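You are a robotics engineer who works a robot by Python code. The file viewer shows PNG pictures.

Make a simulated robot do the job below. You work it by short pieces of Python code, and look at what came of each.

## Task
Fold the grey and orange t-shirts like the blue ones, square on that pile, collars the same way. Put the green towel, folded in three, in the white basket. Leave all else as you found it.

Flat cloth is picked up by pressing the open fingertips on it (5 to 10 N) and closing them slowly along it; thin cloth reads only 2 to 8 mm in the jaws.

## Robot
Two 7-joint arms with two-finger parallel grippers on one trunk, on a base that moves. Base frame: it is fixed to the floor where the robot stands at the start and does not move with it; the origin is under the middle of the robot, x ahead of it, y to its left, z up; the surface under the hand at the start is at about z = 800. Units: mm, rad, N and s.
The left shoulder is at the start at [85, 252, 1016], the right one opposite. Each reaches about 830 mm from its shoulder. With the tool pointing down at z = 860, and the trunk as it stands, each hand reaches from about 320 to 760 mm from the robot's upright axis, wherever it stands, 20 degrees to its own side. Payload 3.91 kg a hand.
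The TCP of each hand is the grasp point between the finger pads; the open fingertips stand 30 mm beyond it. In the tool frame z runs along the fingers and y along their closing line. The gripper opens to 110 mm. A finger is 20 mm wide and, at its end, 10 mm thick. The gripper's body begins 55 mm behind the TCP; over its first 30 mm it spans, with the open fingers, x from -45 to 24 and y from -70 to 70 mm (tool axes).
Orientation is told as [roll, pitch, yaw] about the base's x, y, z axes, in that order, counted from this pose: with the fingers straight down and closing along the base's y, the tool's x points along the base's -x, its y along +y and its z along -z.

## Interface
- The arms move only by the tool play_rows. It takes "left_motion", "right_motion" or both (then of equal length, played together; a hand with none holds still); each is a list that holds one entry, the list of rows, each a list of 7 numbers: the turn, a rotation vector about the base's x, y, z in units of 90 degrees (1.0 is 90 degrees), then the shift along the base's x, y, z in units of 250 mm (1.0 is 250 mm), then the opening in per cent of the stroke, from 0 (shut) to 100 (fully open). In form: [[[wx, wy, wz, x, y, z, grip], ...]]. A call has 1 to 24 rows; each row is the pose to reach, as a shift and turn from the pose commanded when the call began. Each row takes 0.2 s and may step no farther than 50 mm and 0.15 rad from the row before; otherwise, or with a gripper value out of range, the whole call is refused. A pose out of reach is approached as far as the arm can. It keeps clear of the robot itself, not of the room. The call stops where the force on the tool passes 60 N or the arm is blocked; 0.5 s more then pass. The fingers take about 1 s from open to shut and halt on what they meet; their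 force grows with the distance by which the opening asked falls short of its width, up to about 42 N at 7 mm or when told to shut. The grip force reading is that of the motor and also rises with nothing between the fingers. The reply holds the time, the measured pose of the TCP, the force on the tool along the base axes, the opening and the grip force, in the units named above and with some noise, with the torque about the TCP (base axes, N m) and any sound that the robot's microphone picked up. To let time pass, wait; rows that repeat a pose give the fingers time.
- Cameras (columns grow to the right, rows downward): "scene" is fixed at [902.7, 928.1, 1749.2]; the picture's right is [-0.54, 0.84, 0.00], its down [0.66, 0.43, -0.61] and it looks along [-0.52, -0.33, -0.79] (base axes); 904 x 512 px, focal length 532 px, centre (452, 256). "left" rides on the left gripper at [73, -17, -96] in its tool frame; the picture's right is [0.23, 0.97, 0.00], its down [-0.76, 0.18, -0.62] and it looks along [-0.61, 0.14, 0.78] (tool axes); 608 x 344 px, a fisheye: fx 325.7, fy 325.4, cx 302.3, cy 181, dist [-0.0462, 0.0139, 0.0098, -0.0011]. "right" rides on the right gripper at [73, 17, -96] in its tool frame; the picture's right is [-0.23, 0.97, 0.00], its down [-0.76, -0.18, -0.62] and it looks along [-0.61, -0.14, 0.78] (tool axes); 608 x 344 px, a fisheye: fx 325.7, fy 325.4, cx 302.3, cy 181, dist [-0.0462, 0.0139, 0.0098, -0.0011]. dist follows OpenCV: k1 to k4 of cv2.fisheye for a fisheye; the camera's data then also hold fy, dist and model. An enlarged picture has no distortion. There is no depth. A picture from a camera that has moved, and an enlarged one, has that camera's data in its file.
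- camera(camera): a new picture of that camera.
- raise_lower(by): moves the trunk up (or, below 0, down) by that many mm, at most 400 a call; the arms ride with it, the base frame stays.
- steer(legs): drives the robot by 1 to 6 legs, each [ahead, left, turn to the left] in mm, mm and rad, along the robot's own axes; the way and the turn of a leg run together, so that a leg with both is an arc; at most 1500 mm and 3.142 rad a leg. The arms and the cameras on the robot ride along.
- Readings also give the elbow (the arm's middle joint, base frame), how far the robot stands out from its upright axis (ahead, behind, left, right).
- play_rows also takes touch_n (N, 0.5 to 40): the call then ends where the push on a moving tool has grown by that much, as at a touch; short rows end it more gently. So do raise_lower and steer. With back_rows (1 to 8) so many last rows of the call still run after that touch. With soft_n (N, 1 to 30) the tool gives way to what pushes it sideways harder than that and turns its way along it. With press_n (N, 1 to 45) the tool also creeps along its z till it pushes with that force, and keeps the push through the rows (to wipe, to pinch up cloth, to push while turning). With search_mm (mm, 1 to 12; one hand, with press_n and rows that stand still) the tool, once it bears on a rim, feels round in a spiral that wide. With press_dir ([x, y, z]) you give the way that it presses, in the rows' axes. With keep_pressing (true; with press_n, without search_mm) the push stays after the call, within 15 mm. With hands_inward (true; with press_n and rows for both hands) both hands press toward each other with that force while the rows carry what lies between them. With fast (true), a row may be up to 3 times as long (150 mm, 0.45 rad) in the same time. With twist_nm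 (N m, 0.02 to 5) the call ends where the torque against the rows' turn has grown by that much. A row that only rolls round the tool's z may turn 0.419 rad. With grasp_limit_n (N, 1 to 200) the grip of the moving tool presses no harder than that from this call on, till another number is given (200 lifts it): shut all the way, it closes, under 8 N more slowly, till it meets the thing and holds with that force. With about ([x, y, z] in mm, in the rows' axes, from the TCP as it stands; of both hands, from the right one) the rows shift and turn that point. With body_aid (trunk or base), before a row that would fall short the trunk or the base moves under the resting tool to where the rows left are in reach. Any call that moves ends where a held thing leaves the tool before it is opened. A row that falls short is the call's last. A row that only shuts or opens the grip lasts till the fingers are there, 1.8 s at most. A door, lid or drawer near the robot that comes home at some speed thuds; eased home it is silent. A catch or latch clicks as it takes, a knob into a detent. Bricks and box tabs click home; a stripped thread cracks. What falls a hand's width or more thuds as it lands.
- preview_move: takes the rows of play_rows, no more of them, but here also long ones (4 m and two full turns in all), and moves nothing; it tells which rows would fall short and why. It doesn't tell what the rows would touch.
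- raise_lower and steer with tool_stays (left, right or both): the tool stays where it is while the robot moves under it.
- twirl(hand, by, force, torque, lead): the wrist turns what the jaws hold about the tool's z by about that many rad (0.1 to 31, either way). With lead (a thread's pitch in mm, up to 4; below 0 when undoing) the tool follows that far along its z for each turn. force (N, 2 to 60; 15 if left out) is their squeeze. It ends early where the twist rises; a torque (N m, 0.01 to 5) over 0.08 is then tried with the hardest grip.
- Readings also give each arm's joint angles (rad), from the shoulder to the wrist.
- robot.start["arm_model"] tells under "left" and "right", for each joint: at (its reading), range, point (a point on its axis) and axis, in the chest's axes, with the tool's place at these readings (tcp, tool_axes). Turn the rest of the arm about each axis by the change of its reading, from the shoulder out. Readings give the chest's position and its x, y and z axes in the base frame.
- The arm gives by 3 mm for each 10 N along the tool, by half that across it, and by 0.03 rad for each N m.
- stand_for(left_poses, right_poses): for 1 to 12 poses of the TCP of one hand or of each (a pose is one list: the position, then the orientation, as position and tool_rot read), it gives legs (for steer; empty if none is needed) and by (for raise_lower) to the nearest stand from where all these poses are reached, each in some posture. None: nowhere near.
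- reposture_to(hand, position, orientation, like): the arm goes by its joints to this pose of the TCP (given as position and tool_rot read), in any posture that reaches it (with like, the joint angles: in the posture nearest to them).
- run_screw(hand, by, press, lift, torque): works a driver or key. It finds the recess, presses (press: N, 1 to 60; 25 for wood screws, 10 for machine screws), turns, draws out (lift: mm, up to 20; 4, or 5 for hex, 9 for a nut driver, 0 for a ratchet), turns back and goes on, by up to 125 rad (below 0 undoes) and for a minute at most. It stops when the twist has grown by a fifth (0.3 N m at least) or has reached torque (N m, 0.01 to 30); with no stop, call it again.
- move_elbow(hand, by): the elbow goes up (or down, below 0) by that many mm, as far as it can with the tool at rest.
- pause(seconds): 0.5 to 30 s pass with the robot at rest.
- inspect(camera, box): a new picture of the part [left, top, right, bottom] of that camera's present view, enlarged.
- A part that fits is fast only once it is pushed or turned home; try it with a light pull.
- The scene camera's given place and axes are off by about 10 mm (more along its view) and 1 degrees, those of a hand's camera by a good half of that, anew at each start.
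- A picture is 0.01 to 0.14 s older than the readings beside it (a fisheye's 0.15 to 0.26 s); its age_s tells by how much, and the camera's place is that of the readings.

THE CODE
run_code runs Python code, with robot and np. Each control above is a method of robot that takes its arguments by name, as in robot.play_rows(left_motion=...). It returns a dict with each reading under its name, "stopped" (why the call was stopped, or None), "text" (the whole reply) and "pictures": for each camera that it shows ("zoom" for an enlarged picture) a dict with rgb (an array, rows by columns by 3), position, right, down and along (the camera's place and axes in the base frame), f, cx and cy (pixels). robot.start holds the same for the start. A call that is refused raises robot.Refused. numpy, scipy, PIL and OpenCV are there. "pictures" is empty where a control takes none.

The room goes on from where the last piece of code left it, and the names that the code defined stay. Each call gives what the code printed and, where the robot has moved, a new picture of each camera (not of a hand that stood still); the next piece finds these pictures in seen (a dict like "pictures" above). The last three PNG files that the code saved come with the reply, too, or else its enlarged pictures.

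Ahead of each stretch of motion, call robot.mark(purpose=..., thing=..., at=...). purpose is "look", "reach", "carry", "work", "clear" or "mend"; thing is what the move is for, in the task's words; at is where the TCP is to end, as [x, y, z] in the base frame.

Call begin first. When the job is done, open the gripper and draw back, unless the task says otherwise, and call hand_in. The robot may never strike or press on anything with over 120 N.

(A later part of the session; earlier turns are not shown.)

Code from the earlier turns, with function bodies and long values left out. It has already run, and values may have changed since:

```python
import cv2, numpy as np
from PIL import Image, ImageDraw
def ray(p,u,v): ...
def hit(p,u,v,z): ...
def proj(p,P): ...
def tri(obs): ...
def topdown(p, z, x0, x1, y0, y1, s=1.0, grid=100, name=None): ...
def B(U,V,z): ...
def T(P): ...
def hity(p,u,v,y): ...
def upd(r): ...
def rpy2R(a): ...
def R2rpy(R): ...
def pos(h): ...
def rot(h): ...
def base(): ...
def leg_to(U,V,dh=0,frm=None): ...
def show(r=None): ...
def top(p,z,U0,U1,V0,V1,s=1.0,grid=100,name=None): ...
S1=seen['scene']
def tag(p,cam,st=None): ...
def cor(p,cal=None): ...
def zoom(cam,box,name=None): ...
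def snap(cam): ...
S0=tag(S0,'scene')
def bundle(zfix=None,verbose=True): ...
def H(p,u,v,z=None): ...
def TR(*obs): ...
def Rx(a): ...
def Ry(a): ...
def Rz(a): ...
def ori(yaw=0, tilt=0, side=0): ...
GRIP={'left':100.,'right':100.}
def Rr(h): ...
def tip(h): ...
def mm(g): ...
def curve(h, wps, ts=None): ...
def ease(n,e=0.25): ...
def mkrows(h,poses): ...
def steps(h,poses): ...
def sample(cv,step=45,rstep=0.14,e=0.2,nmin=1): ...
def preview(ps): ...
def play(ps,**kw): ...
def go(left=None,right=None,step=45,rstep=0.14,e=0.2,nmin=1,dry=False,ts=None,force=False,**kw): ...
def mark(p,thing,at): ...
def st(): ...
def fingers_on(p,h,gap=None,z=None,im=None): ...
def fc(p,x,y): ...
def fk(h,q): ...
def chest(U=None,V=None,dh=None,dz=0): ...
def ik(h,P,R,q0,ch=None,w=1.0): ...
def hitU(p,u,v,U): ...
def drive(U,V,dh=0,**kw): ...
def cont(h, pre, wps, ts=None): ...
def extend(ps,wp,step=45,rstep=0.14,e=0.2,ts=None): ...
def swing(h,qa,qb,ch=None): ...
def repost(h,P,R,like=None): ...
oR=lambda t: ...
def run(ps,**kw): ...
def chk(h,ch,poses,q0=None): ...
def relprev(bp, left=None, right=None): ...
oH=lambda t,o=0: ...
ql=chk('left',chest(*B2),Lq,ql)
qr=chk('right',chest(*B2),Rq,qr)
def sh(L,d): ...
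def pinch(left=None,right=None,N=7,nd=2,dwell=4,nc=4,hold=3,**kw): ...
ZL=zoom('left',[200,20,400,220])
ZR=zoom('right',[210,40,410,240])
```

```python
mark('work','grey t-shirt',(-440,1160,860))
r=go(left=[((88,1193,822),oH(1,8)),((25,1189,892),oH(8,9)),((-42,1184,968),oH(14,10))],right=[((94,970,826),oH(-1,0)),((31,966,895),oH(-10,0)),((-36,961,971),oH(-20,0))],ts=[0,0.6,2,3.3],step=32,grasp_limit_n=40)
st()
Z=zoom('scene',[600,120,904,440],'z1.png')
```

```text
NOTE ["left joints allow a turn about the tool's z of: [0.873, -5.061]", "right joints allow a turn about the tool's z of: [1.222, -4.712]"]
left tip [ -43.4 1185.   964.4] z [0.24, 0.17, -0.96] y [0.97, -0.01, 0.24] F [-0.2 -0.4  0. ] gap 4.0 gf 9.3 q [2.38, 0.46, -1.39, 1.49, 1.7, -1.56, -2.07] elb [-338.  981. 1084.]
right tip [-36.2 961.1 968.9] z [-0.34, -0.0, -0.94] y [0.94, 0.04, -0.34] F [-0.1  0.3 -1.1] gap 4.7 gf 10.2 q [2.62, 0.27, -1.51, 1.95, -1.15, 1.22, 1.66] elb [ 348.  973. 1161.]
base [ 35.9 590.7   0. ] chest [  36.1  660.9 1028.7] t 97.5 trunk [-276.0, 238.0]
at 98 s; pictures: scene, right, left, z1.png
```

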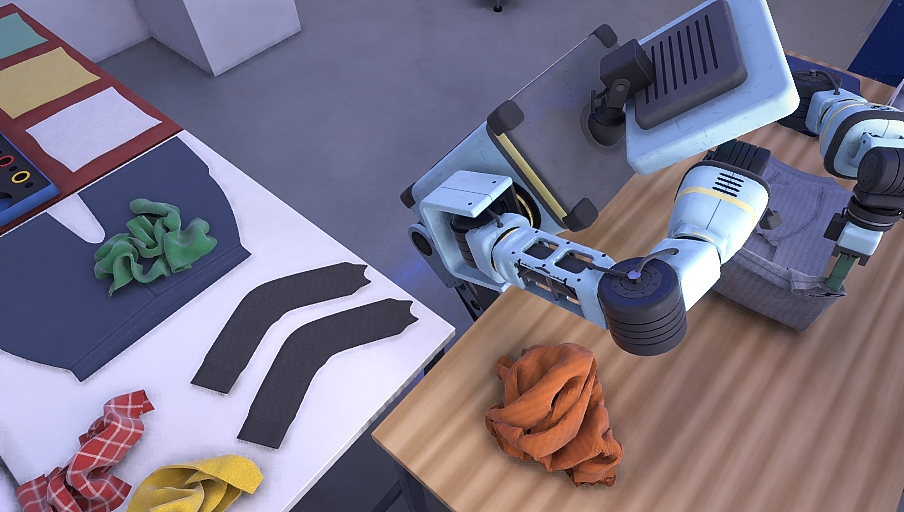

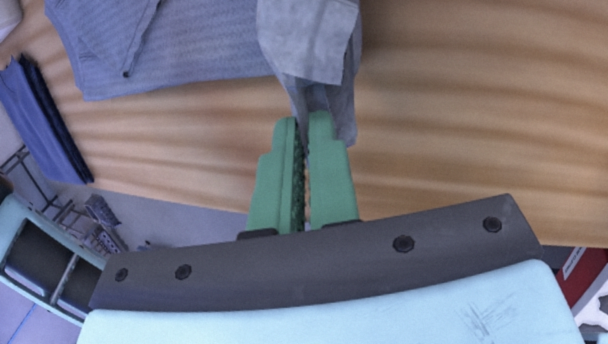

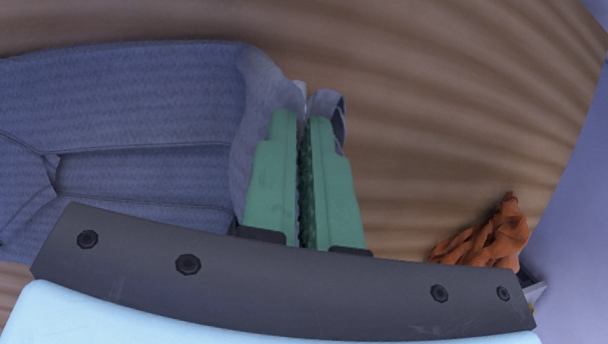

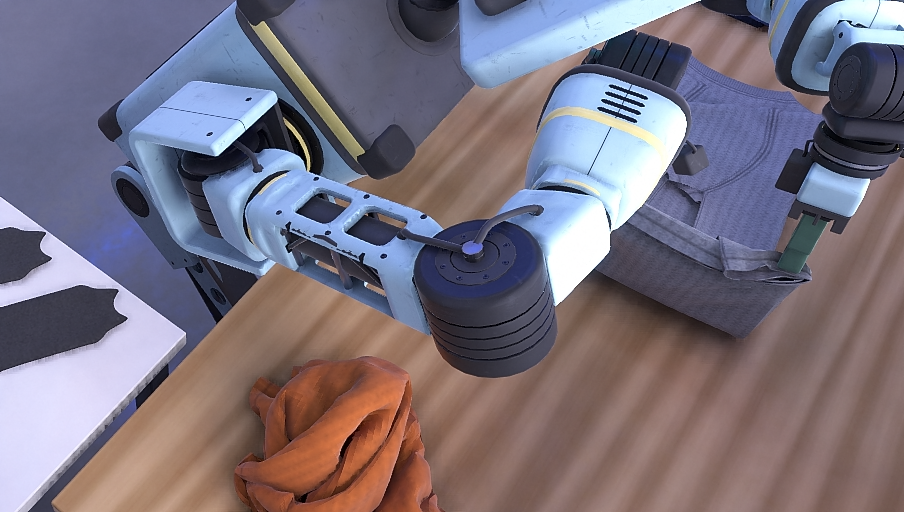

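```python
B2=(-305,576,0)
t=relprev(B2,[((-420,1162,900),oH(15,10)),((-446,1158,835),oH(18,5))],[((-414,938,900),oH(-10,0)),((-439,934,838),oH(0,0))]); print(t)
r=drive(*B2); st()
Z2=zoom('scene',[620,120,904,460])
top(cor(Z2),808,-650,250,850,1400,1.3,50,name='t1.png')
```

```text
every row is in reach
left tip [-384.  1170.4  964.5] z [0.24, 0.17, -0.96] y [0.97, -0.01, 0.24] F [-0.3 -0.2  0. ] gap 4.0 gf 9.4 q [2.38, 0.46, -1.39, 1.49, 1.7, -1.56, -2.07] elb [-679.  966. 1084.]
right tip [-376.8  946.5  968.5] z [-0.34, -0.0, -0.94] y [0.94, 0.04, -0.34] F [-0.4  0.6 -0.7] gap 4.7 gf 9.7 q [2.62, 0.27, -1.51, 1.95, -1.15, 1.22, 1.66] elb [   7.  959. 1161.]
base [-305.9  576.8    0.3] chest [-304.9  646.4 1028.8] t 101.7 trunk [-277.0, 237.0]
at 102 s; pictures: scene, right, left, t1.png
```

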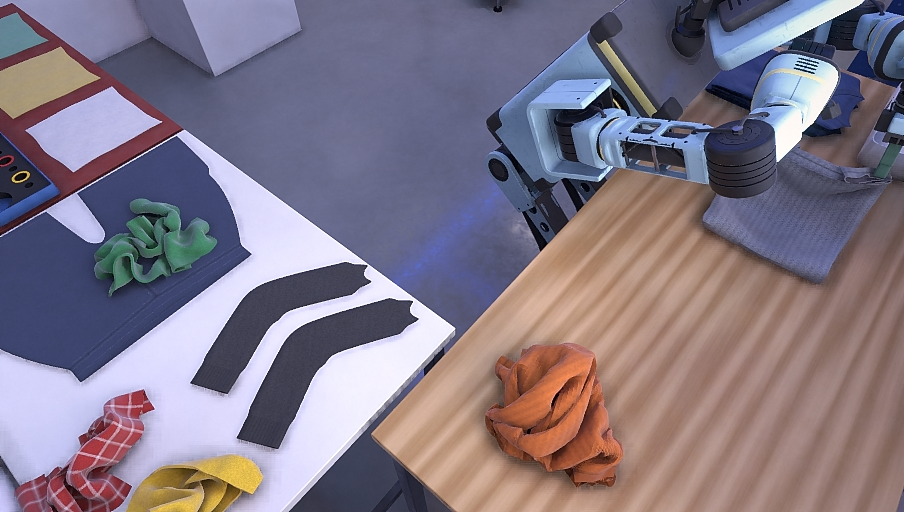

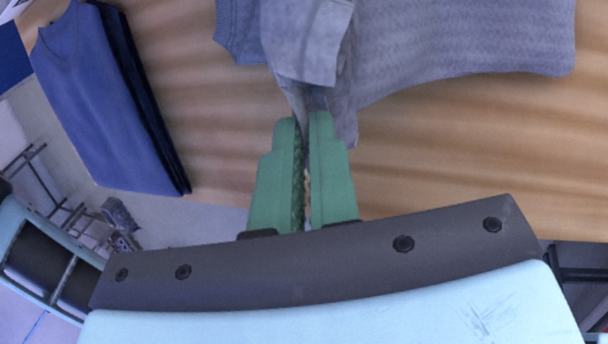

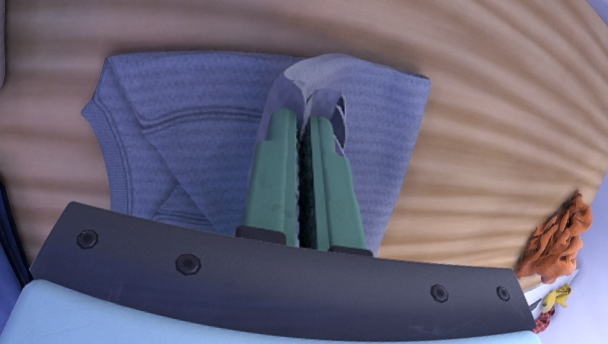

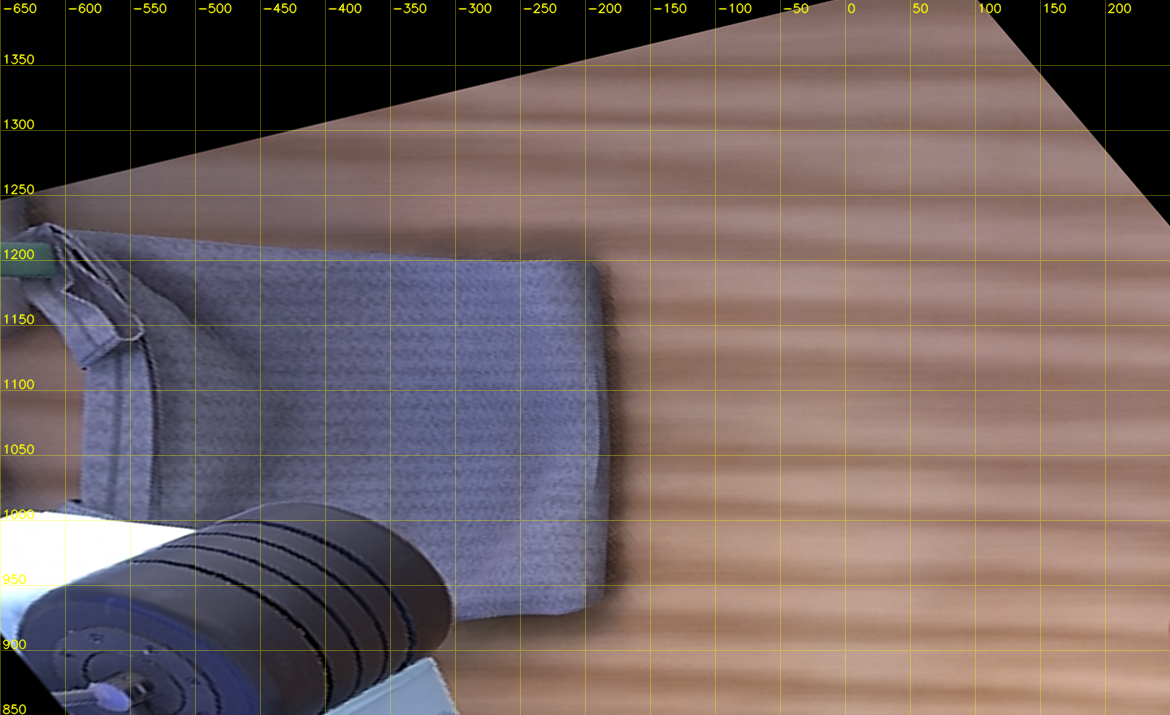

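```python
L11=snap('left'); R11=snap('right')
Image.fromarray(np.vstack([top(cor(L11),806,-700,-100,850,1300,1.3,50),top(cor(R11),806,-700,-100,850,1300,1.3,50)])).save('t1.png')
print('far collar',H(L11,81,113,802),'far shoulder',H(L11,107,57,806),'fold far',H(L11,431,80,812))
print('near collar',H(R11,213,40,802),'near shoulder',H(R11,236,64,806),'fold near',H(R11,574,70,812))
```

```text
far collar [-540.8 1113.   802. ] far shoulder [-513.2 1167.5  806. ] fold far [-189.2 1192.2  812. ]
near collar [-547.3  961.   802. ] near shoulder [-523.   929.8  806. ] fold near [-186.5  933.9  812. ]
at 102 s; pictures: t1.png
```

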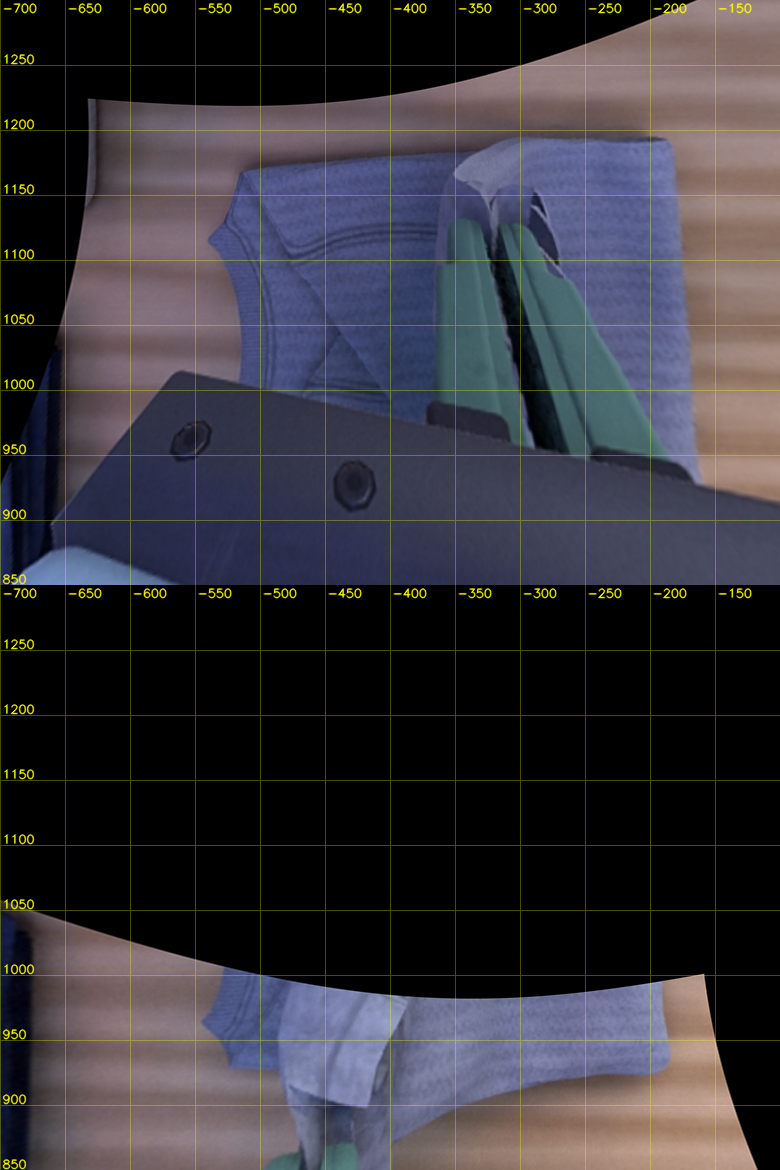

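```python
r=go(left=[((-416,1164,900),oH(18,10)),((-440,1158,826),oH(22,5))],right=[((-412,939,902),oH(-10,0)),((-438,934,830),oH(3,0))],step=30)
st()
Z2=zoom('scene',[680,120,904,300],'z2.png')
ZL=zoom('left',[150,20,450,260]); ZR=zoom('right',[160,20,460,260])
Image.fromarray(np.hstack([ZL['rgb'],ZR['rgb']])).save('z1.png')
```

```text
NOTE ["left joints allow a turn about the tool's z of: [0.698, -5.236]", "right joints allow a turn about the tool's z of: [0.349, -4.712]"]
left tip [-439.3 1157.8  825.8] z [0.37, 0.08, -0.92] y [0.93, 0.0, 0.38] F [0.  0.  1.1] gap 4.0 gf 8.9 q [2.09, 0.71, -1.41, 1.65, 1.67, -1.32, -2.2] elb [-751.  934.  997.]
right tip [-437.7  934.1  829.5] z [0.05, 0.01, -1.0] y [1.0, 0.03, 0.05] F [ 0.2 -0.2  0.5] gap 4.3 gf 9.2 q [2.35, -0.19, -1.62, 1.64, -1.4, 1.53, 1.78] elb [-144.  980. 1072.]
base [-306.   576.8    0.3] chest [-304.6  646.2 1028.9] t 104.2 trunk [-277.0, 237.0]
at 105 s; pictures: scene, right, left, z2.png, z1.png
```

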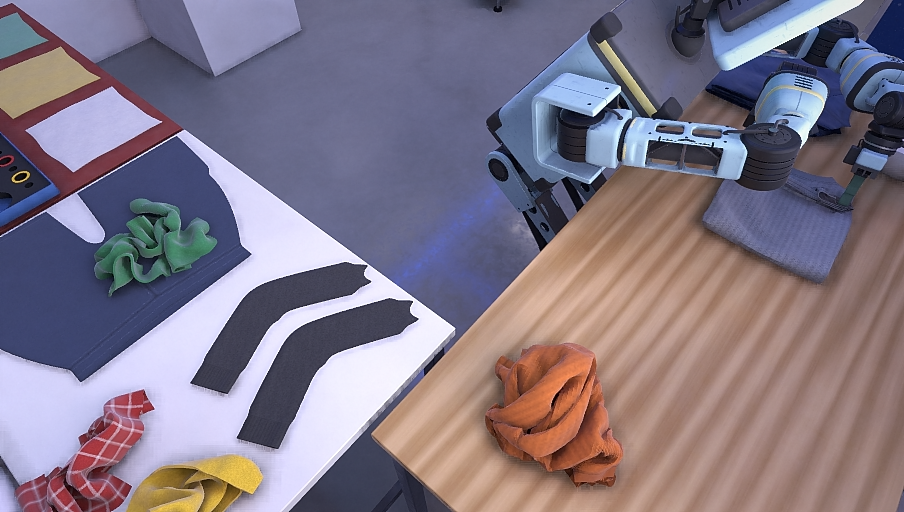

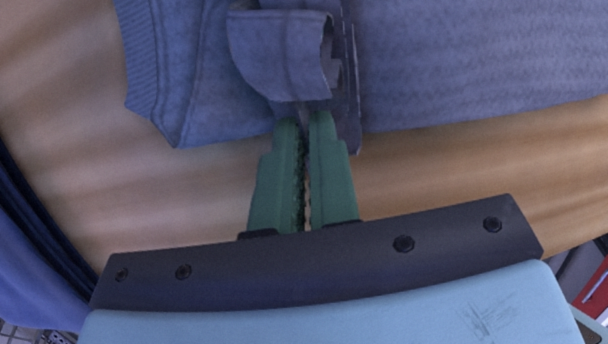

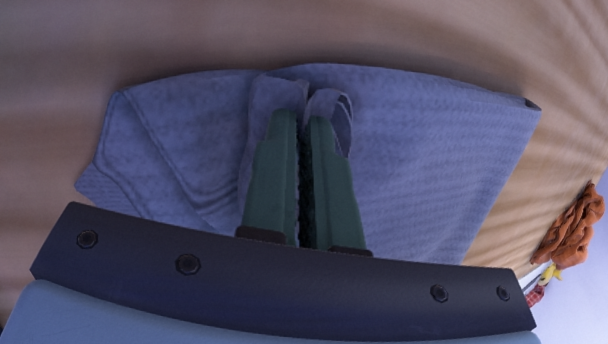

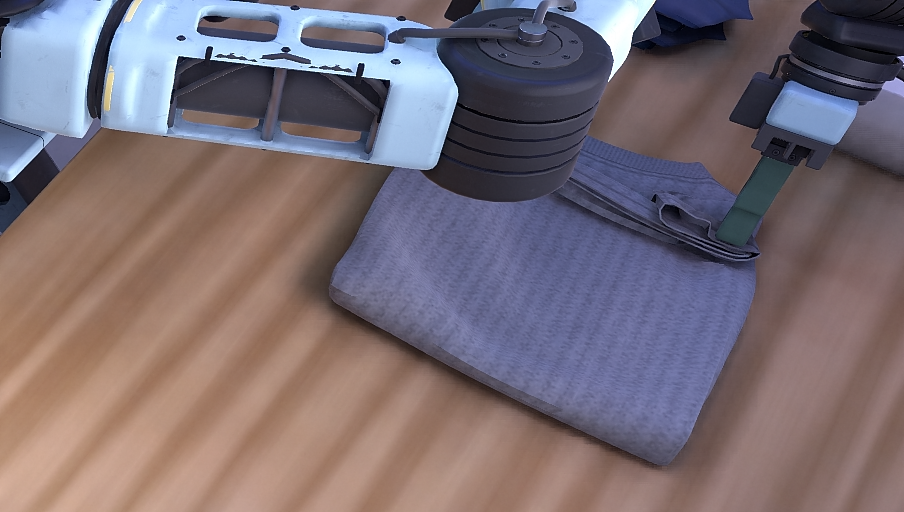

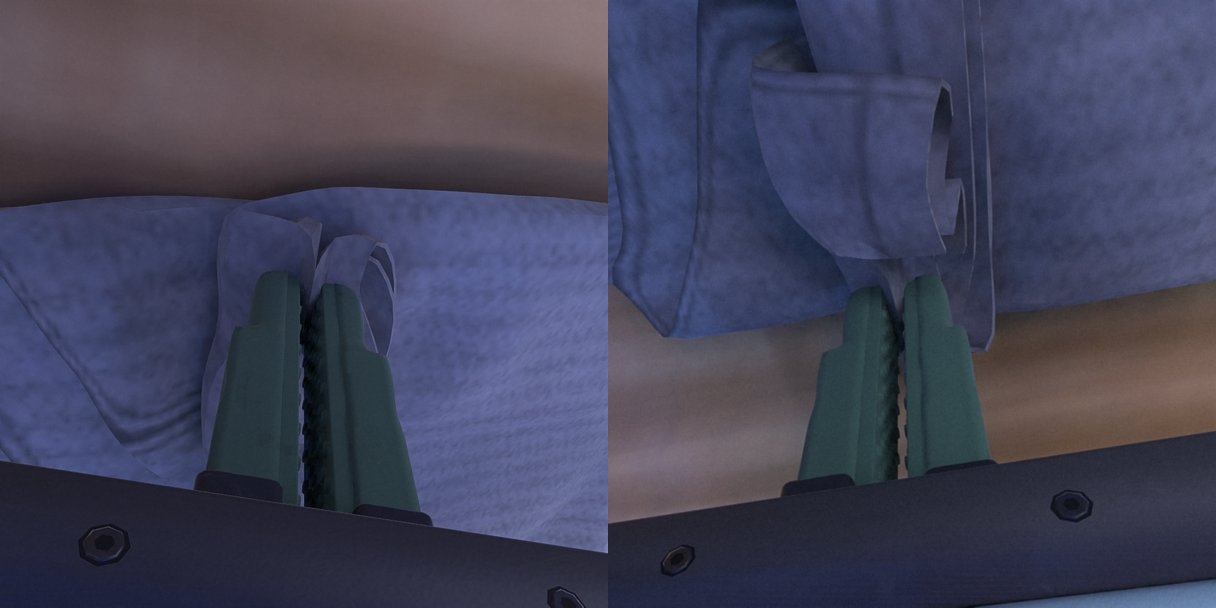

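```python
mark('work','grey t-shirt',(-500,1160,900))
r=go(left=[((-437,1158,831),oH(16,4),mm(30)),((-432,1157,829),oH(4,2),mm(54)),((-436,1156,824),oH(-3,0),mm(54)),((-470,1154,824),oH(-8,0),mm(46)),((-512,1152,824),oH(-12,0),mm(34)),((-515,1152,870),oH(-14,0),mm(34))],
     right=[((-436,938,835),oH(2,0),mm(30)),((-430,944,833),oH(-1,0),mm(54)),((-434,946,829),oH(-4,0),mm(54)),((-468,946,830),oH(-11,0),mm(46)),((-510,946,830),oH(-19,0),mm(34)),((-505,946,875),oH(-20,0),mm(34))],
     ts=[0,1,2,2.6,3.9,5.4,6.4],step=16,e=0.05)
st()
Z2=zoom('scene',[680,120,904,300],'z2.png')
```

```text
NOTE ["left joints allow a turn about the tool's z of: [0.873, -5.061]", "right joints allow a turn about the tool's z of: [1.222, -4.712]"]
NOTE ["left joints allow a turn about the tool's z of: [0.873, -5.061]", "right joints allow a turn about the tool's z of: [1.222, -4.712]"]
left tip [-515.  1151.7  870.4] z [-0.23, 0.0, -0.97] y [0.97, 0.04, -0.23] F [-0.4 -0.   0.3] gap 35.3 gf 0.0 q [2.37, 0.55, -1.66, 1.54, 1.6, -1.79, -2.13] elb [-704.  958. 1073.]
right tip [-505.4  946.   874. ] z [-0.34, 0.0, -0.94] y [0.94, 0.03, -0.34] F [-0.3  0.1 -0.5] gap 33.8 gf 0.0 q [2.31, -0.13, -1.49, 1.66, -1.52, 1.28, 1.77] elb [-125.  986. 1063.]
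base [-306.   576.8    0.3] chest [-304.8  646.4 1028.8] t 111.0 trunk [-277.0, 237.0]
at 111 s; pictures: scene, right, left, z2.png
```

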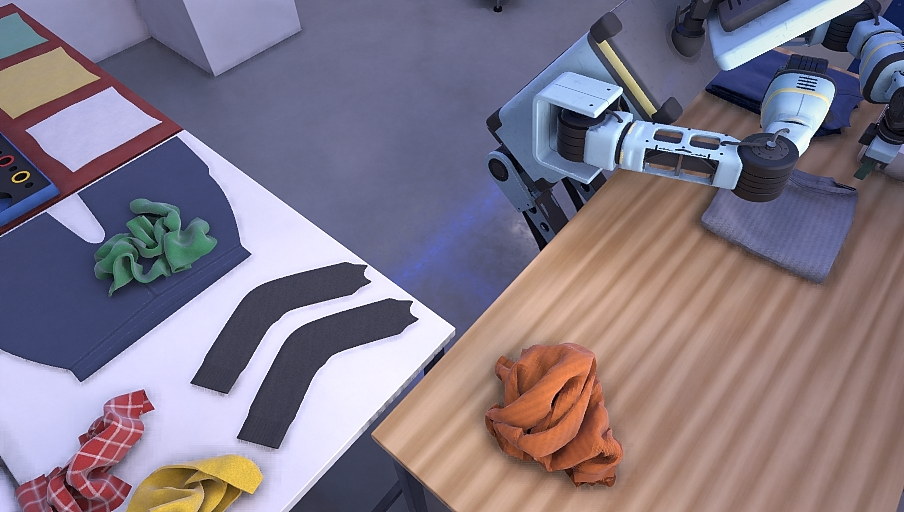

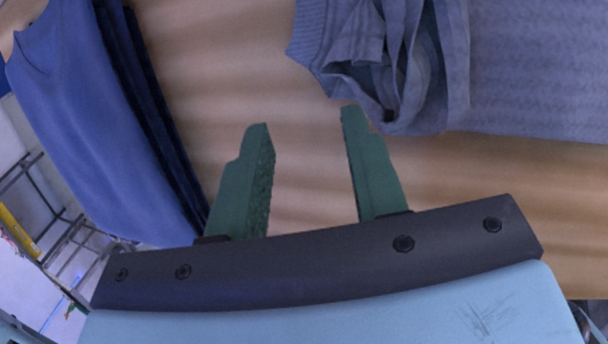

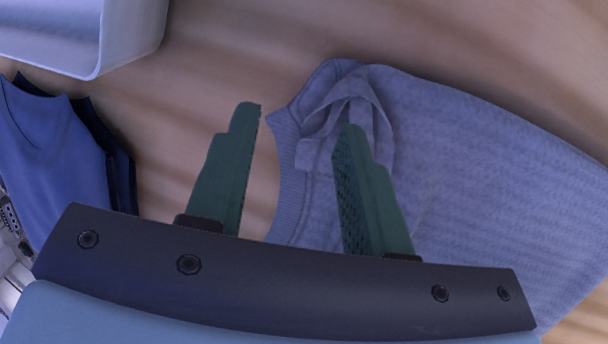

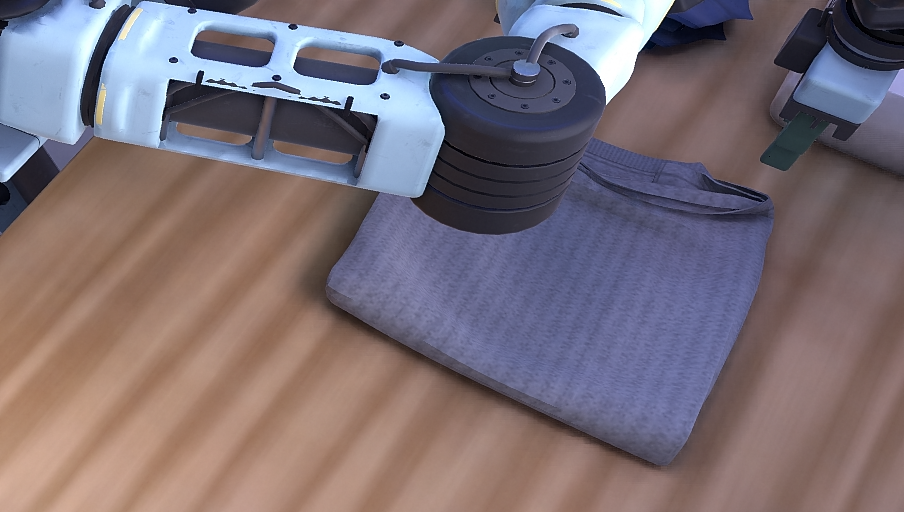

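```python
ZL=zoom('left',[240,30,440,230]); ZR=zoom('right',[270,0,490,170])
Image.fromarray(np.hstack([ZL['rgb'],ZR['rgb']])).save('z1.png')
top(cor(Z2),815,-600,-100,880,1260,2,50,name='t1.png')
Z3=zoom('scene',[690,190,850,295],'z3.png')
```

```text
at 111 s; pictures: z1.png, t1.png, z3.png
```

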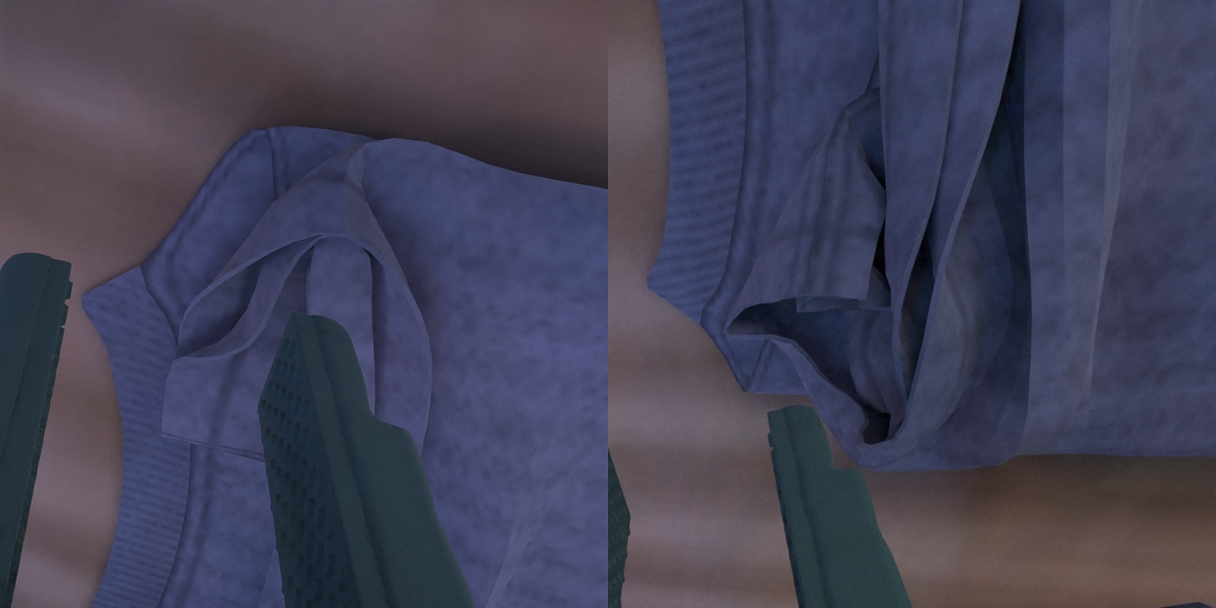

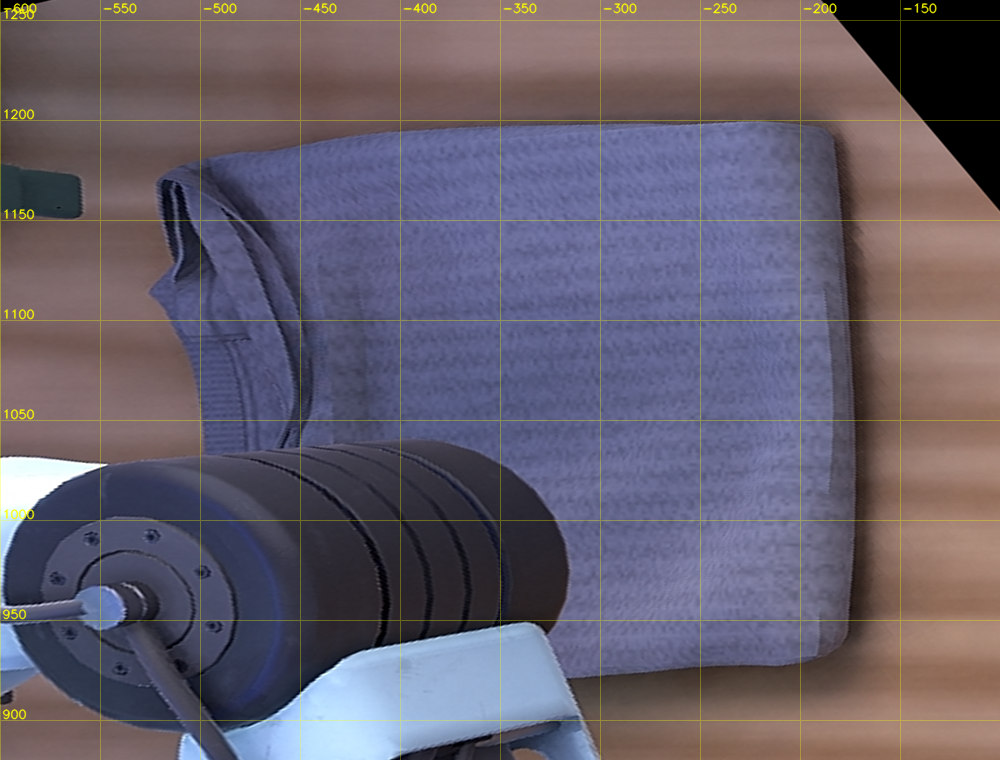

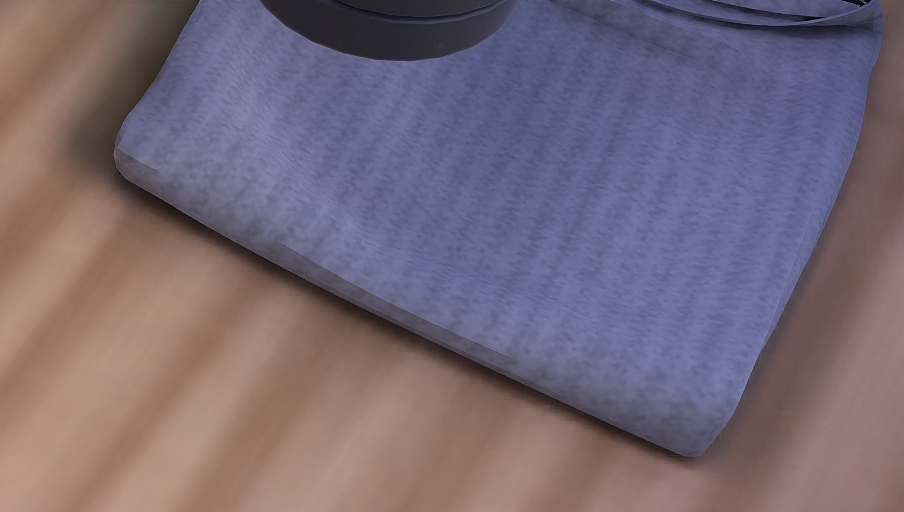

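```python
R12=zoom('right',[300,0,560,100]); L12=zoom('left',[250,100,450,270])
ims=[]
for z in(820,835,850):
    ims.append(np.hstack([top(cor(p),z,-540,-340,900,1200,1.4,50) for p in(Z2,ZR,L12)]))
Image.fromarray(np.vstack(ims)).save('t1.png')
```

```text
at 111 s; pictures: t1.png
```

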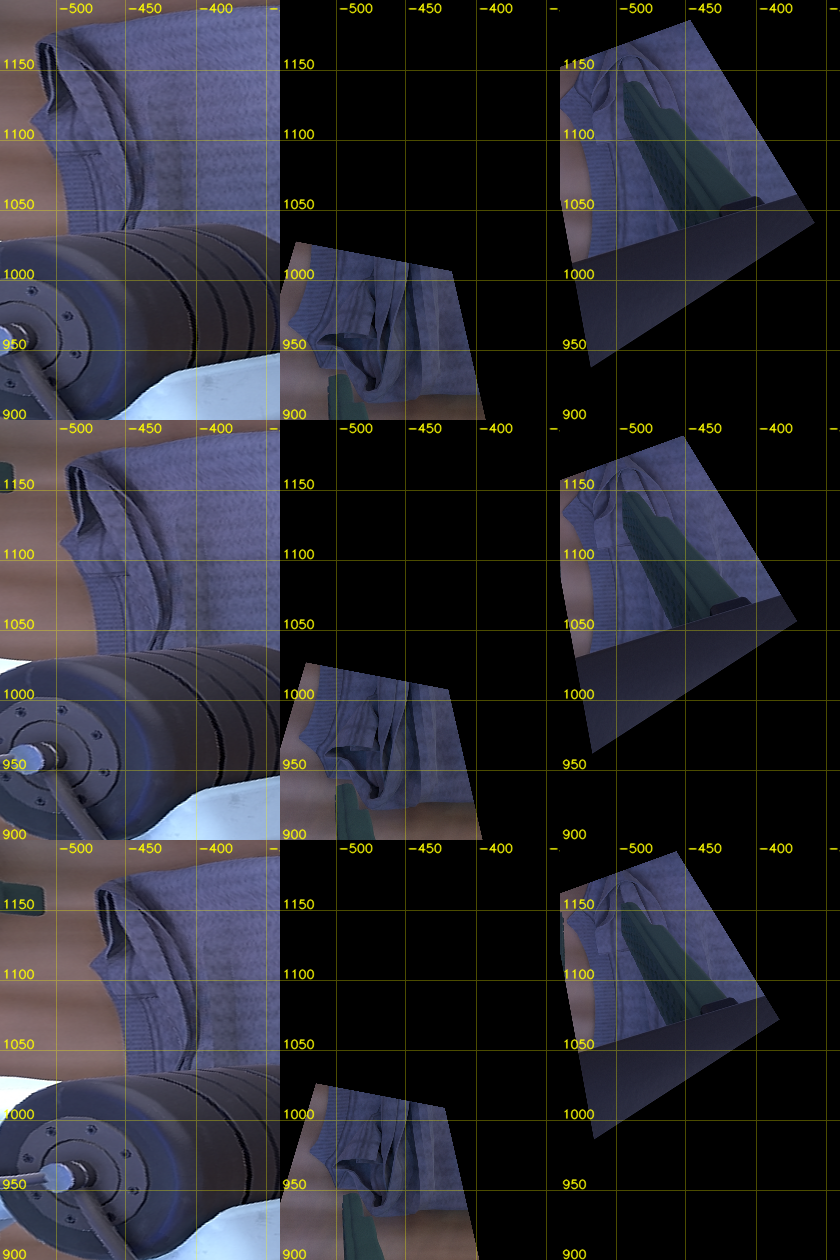

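```python
print('caster',H(S1,497,10,0),'pedestal',H(S1,214,76,0),H(S1,300,30,0))
def pair(C,phi,t,z,half=101,spl=0):
    # two hands on one edge; phi: way the edge faces (0=+U, 90=+V); t: fingers lean that way
    R=Rz(phi)@Ry(-t)@ori(-180,0); n=Rz(phi)@np.array([0,1.,0]); c=np.array([C[0],C[1],z],float)
    return (c+half*n,R),(c-half*n,R)
B3=(-175,590,0)
A=[pair((-300,1060),2,-15,880),pair((-185,1066),2,-20,810),pair((-190,1075),10,-10,870),pair((-215,1110),40,5,960),pair((-200,1170),75,25,1060),pair((-180,1240),90,52,1170)]
print(relprev(B3,[a[0] for a in A],[a[1] for a in A]))
ql=chk('left',chest(*B3),[a[0] for a in A]); qr=chk('right',chest(*B3),[a[1] for a in A])
A2=[pair((-175,590+820),90,72,1170),pair((-175,590+660),90,70,1020),pair((-175,590+500),90,62,850)]
print(relprev(B3,[a[0] for a in A+A2],[a[1] for a in A+A2]))
ql=chk('left',chest(*B3),[a[0] for a in A2],ql); qr=chk('right',chest(*B3),[a[1] for a in A2],qr)
```

```text
Traceback (most recent call last):
  File "code55", line 2, in <module>
    print('caster',H(S1,497,10,0),'pedestal',H(S1,214,76,0),H(S1,300,30,0))
                   ~^^^^^^^^^^^^^
  File "code12", line 3, in H
    def H(p,u,v,z=None): return T(hit(cor(p),u,v,ZT+1 if z is None else z))
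                                      ~~~^^^
  File "code10", line 9, in cor
    c=(cal or CAL)[p['cam']]; q=dict(p); Rt=p['Rt']
                   ~^^^^^^^
KeyError: 'cam'
at 111 s; pictures: none, as the robot has not moved
```

```python
print('caster',H(S0,497,10,0),'pedestal',H(S0,214,76,0),H(S0,300,30,0))
def pair(C,phi,t,z,half=101,spl=0):
    R=Rz(phi)@Ry(-t)@ori(-180,0); n=Rz(phi)@np.array([0,1.,0]); c=np.array([C[0],C[1],z],float)
    return (c+half*n,R),(c-half*n,R)
B3=(-175,590,0)
A=[pair((-300,1060),2,-15,880),pair((-185,1066),2,-20,810),pair((-190,1075),10,-10,870),pair((-215,1110),40,5,960),pair((-200,1170),75,25,1060),pair((-180,1240),90,52,1170)]
print(relprev(B3,[a[0] for a in A],[a[1] for a in A]))
ql=chk('left',chest(*B3),[a[0] for a in A]); qr=chk('right',chest(*B3),[a[1] for a in A])
A2=[pair((-175,590+820),90,72,1170),pair((-175,590+660),90,70,1020),pair((-175,590+500),90,62,850)]
print(relprev(B3,[a[0] for a in A+A2],[a[1] for a in A+A2]))
ql=chk('left',chest(*B3),[a[0] for a in A2],ql); qr=chk('right',chest(*B3),[a[1] for a in A2],qr)
```

```text
caster [-1863.   -875.8     0. ] pedestal [ -311.2 -1644.9     0. ] [ -919.5 -1645.4     0. ]
every row is in reach
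left [-304.0, 1161.0, 880.0] [2.38, 0.34, -1.64, 1.43, 1.65, -1.83, -2.03] err 0.0 elb [-506.  995. 1080.]
left [-189.0, 1167.0, 810.0] [2.26, -0.06, -1.72, 1.06, 1.58, -1.79, -2.01] err 0.0 elb [-374. 1006. 1041.]
left [-208.0, 1174.0, 870.0] [2.33, 0.09, -1.6, 1.15, 1.66, -1.78, -1.91] err 0.0 elb [-424. 1007. 1068.]
left [-280.0, 1187.0, 960.0] [2.43, 0.4, -1.48, 1.34, 1.75, -1.72, -1.47] err 0.0 elb [-525.  985. 1101.]
left [-298.0, 1196.0, 1060.0] [2.58, 0.52, -1.41, 1.53, 1.61, -1.63, -0.79] err 0.0 elb [-563.  955. 1141.]
left [-281.0, 1240.0, 1170.0] [2.72, 0.43, -1.44, 1.52, 1.24, -1.53, -0.5] err 0.0 elb [-537.  945. 1184.]
right [-296.0, 959.0, 880.0] [2.33, 0.05, -1.48, 1.85, -1.45, 1.36, 1.78] err 0.0 elb [  65. 1004. 1072.]
right [-181.0, 965.0, 810.0] [2.18, 0.46, -1.57, 2.19, -1.62, 1.22, 1.7] err 0.0 elb [ 202.  985. 1018.]
right [-172.0, 976.0, 870.0] [2.32, 0.37, -1.49, 2.06, -1.38, 1.44, 1.52] err 0.0 elb [ 173.  992. 1066.]
right [-150.0, 1033.0, 960.0] [2.49, 0.26, -1.43, 1.77, -1.29, 1.79, 0.84] err 0.0 elb [ 137.  987. 1122.]
right [-102.0, 1144.0, 1060.0] [2.67, 0.32, -1.46, 1.58, -1.54, 1.8, -0.07] err 0.0 elb [ 155.  961. 1173.]
right [-79.0, 1240.0, 1170.0] [2.76, 0.39, -1.49, 1.49, -1.87, 1.5, -0.48] err 0.0 elb [ 180.  940. 1194.]
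every row is in reach
left [-276.0, 1410.0, 1170.0] [2.58, 0.24, -1.57, 1.02, 0.88, -1.01, -0.58] err 0.0 elb [-473.  982. 1146.]
left [-276.0, 1250.0, 1020.0] [2.44, 0.56, -1.63, 1.98, 0.59, -1.42, -0.04] err 0.0 elb [-575.  966. 1093.]
left [-276.0, 1090.0, 850.0] [2.17, 0.53, -1.82, 2.46, 0.35, -1.82, 0.32] err 0.0 elb [-568.  979. 1007.]
right [-74.0, 1410.0, 1170.0] [2.6, 0.21, -1.63, 1.0, -2.22, 0.98, -0.56] err 0.0 elb [ 121.  978. 1152.]
right [-74.0, 1250.0, 1020.0] [2.48, 0.54, -1.68, 1.96, -2.54, 1.39, -0.0] err 0.0 elb [ 224.  963. 1105.]
right [-74.0, 1090.0, 850.0] [2.22, 0.5, -1.87, 2.44, -2.76, 1.8, 0.37] err 0.0 elb [ 215.  980. 1021.]
at 111 s; pictures: scene
```

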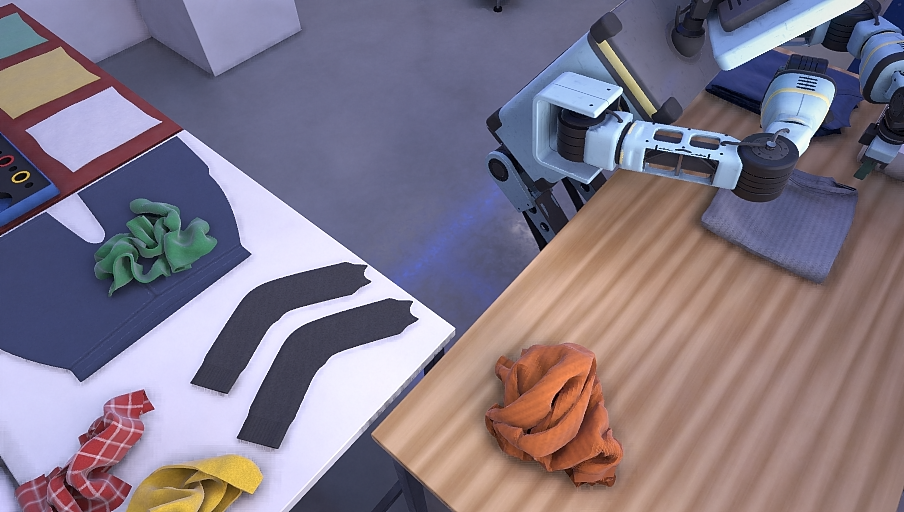

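```python
mark('reach','grey t-shirt',(-185,1066,845))
r=drive(-175,590,0)
a=pair((-190,1066),2,-20,848)
r=go(left=[(a[0][0]+[-50,0,25],a[0][1],mm(44)),(a[0][0],a[0][1],mm(44))],right=[(a[1][0]+[-50,0,25],a[1][1],mm(44)),(a[1][0],a[1][1],mm(44))])
st()
L13=snap('left'); R13=snap('right')
Image.fromarray(np.hstack([top(cor(L13),810,-300,-100,900,1250,2.5,50),top(cor(R13),812,-300,-100,900,1250,2.5,50)])).save('t1.png')
```

```text
NOTE ["left joints allow a turn about the tool's z of: [0.873, -5.061]", "right joints allow a turn about the tool's z of: [1.222, -4.712]"]
left tip [-193.3 1166.9  847.9] z [-0.34, -0.01, -0.94] y [0.94, 0.03, -0.34] F [-0.5  0.1  0.2] gap 44.3 gf 0.1 q [2.38, -0.06, -1.79, 1.06, 1.71, -1.78, -2.03] elb [-376. 1002. 1078.]
right tip [-186.   964.7  847.8] z [-0.34, -0.01, -0.94] y [0.94, 0.03, -0.34] F [-0.2  0.2 -0.4] gap 43.9 gf 0.1 q [2.22, 0.45, -1.5, 2.18, -1.53, 1.28, 1.7] elb [ 196.  986. 1036.]
base [-172.8  590.1   -0.1] chest [-174.6  659.1 1030.4] t 114.9 trunk [-278.0, 237.0]
at 115 s; pictures: scene, right, left, t1.png
```

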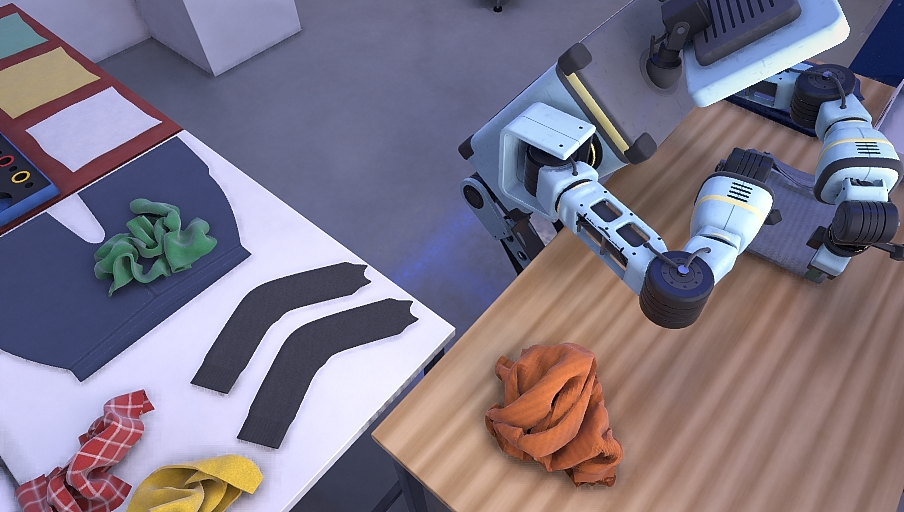

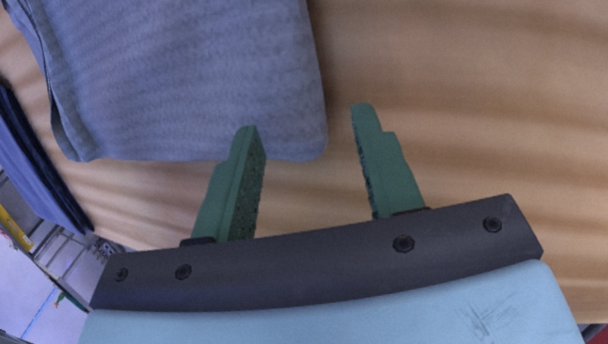

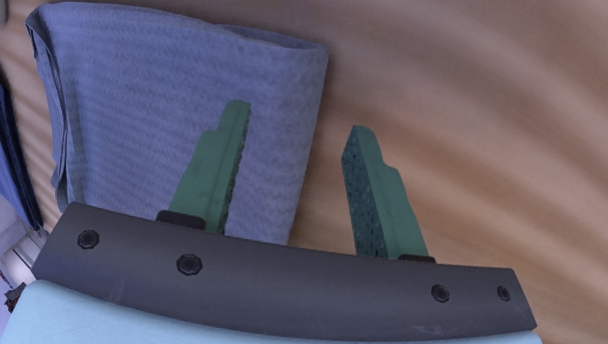

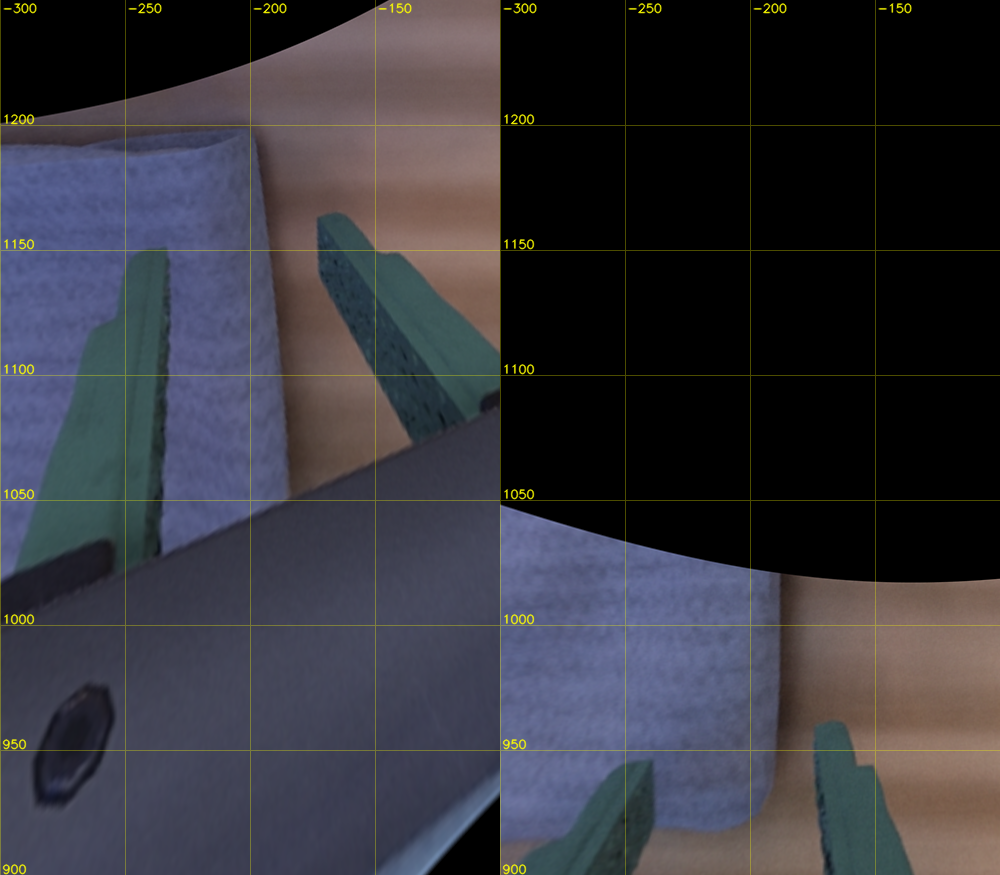

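```python
def pinch(left=None,right=None,N=7,nd=2,dwell=4,nc=4,hold=3,**kw):
    ps={}
    for h,d in(('left',left),('right',right)):
        if d is None: continue
        P0=tip(h); P1=np.array(d['at'],float); R=d.get('R',Rr(h)); g=GRIP[h]; sh_=np.r_[np.array(d.get('shift',(0,0)),float),0][:3]; lead=d.get('lead',1.6)
        L=[(np.r_[P0[:2]+(P1-P0)[:2]*min(1,s*lead),P0[2]+(P1-P0)[2]*s],R,g) for s in np.arange(1,nd+1)/nd]+[(P1,R,g)]*dwell
        gs=np.linspace(g,mm(d.get('last',13)),nc+1)[1:]
        L+=[(P1+sh_*(1-x/g),R,x) for x in gs]+[(P1+sh_,R,0)]*hold
        ps[h]=L
    return play(ps,press_n=N,**kw)
mark('work','grey t-shirt',(-200,1066,835))
r=pinch(left=dict(at=(-212,1166,813),shift=(0,0,-4),lead=1,last=20),right=dict(at=(-207,963,817),shift=(0,0,-4),lead=1,last=20),nd=3,nc=3,hold=4,N=6,grasp_limit_n=200)
st()
ZL=zoom('left',[200,20,400,220]); ZR=zoom('right',[210,40,410,240])
Image.fromarray(np.hstack([ZL['rgb'],ZR['rgb']])).save('z1.png')
```

```text
NOTE ["left joints allow a turn about the tool's z of: [0.873, -5.061]", "right joints allow a turn about the tool's z of: [1.222, -4.712]"]
left tip [-216.  1165.5  804.7] z [-0.35, -0.02, -0.94] y [0.94, 0.04, -0.35] F [-2.8 -1.2  8.8] gap 7.2 gf 32.0 q [2.31, 0.0, -1.81, 1.14, 1.65, -1.73, -2.0] elb [-398. 1007. 1054.]
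right tip [-211.   962.9  813.3] z [-0.35, -0.01, -0.94] y [0.94, 0.03, -0.35] F [-2.6  0.1 11.4] gap 9.0 gf 41.5 q [2.15, 0.38, -1.55, 2.14, -1.64, 1.24, 1.74] elb [ 174.  994. 1013.]
base [-172.8  590.2    0. ] chest [-175.   657.9 1030.3] t 123.3 trunk [-278.0, 237.0]
at 123 s; pictures: scene, right, left, z1.png
```

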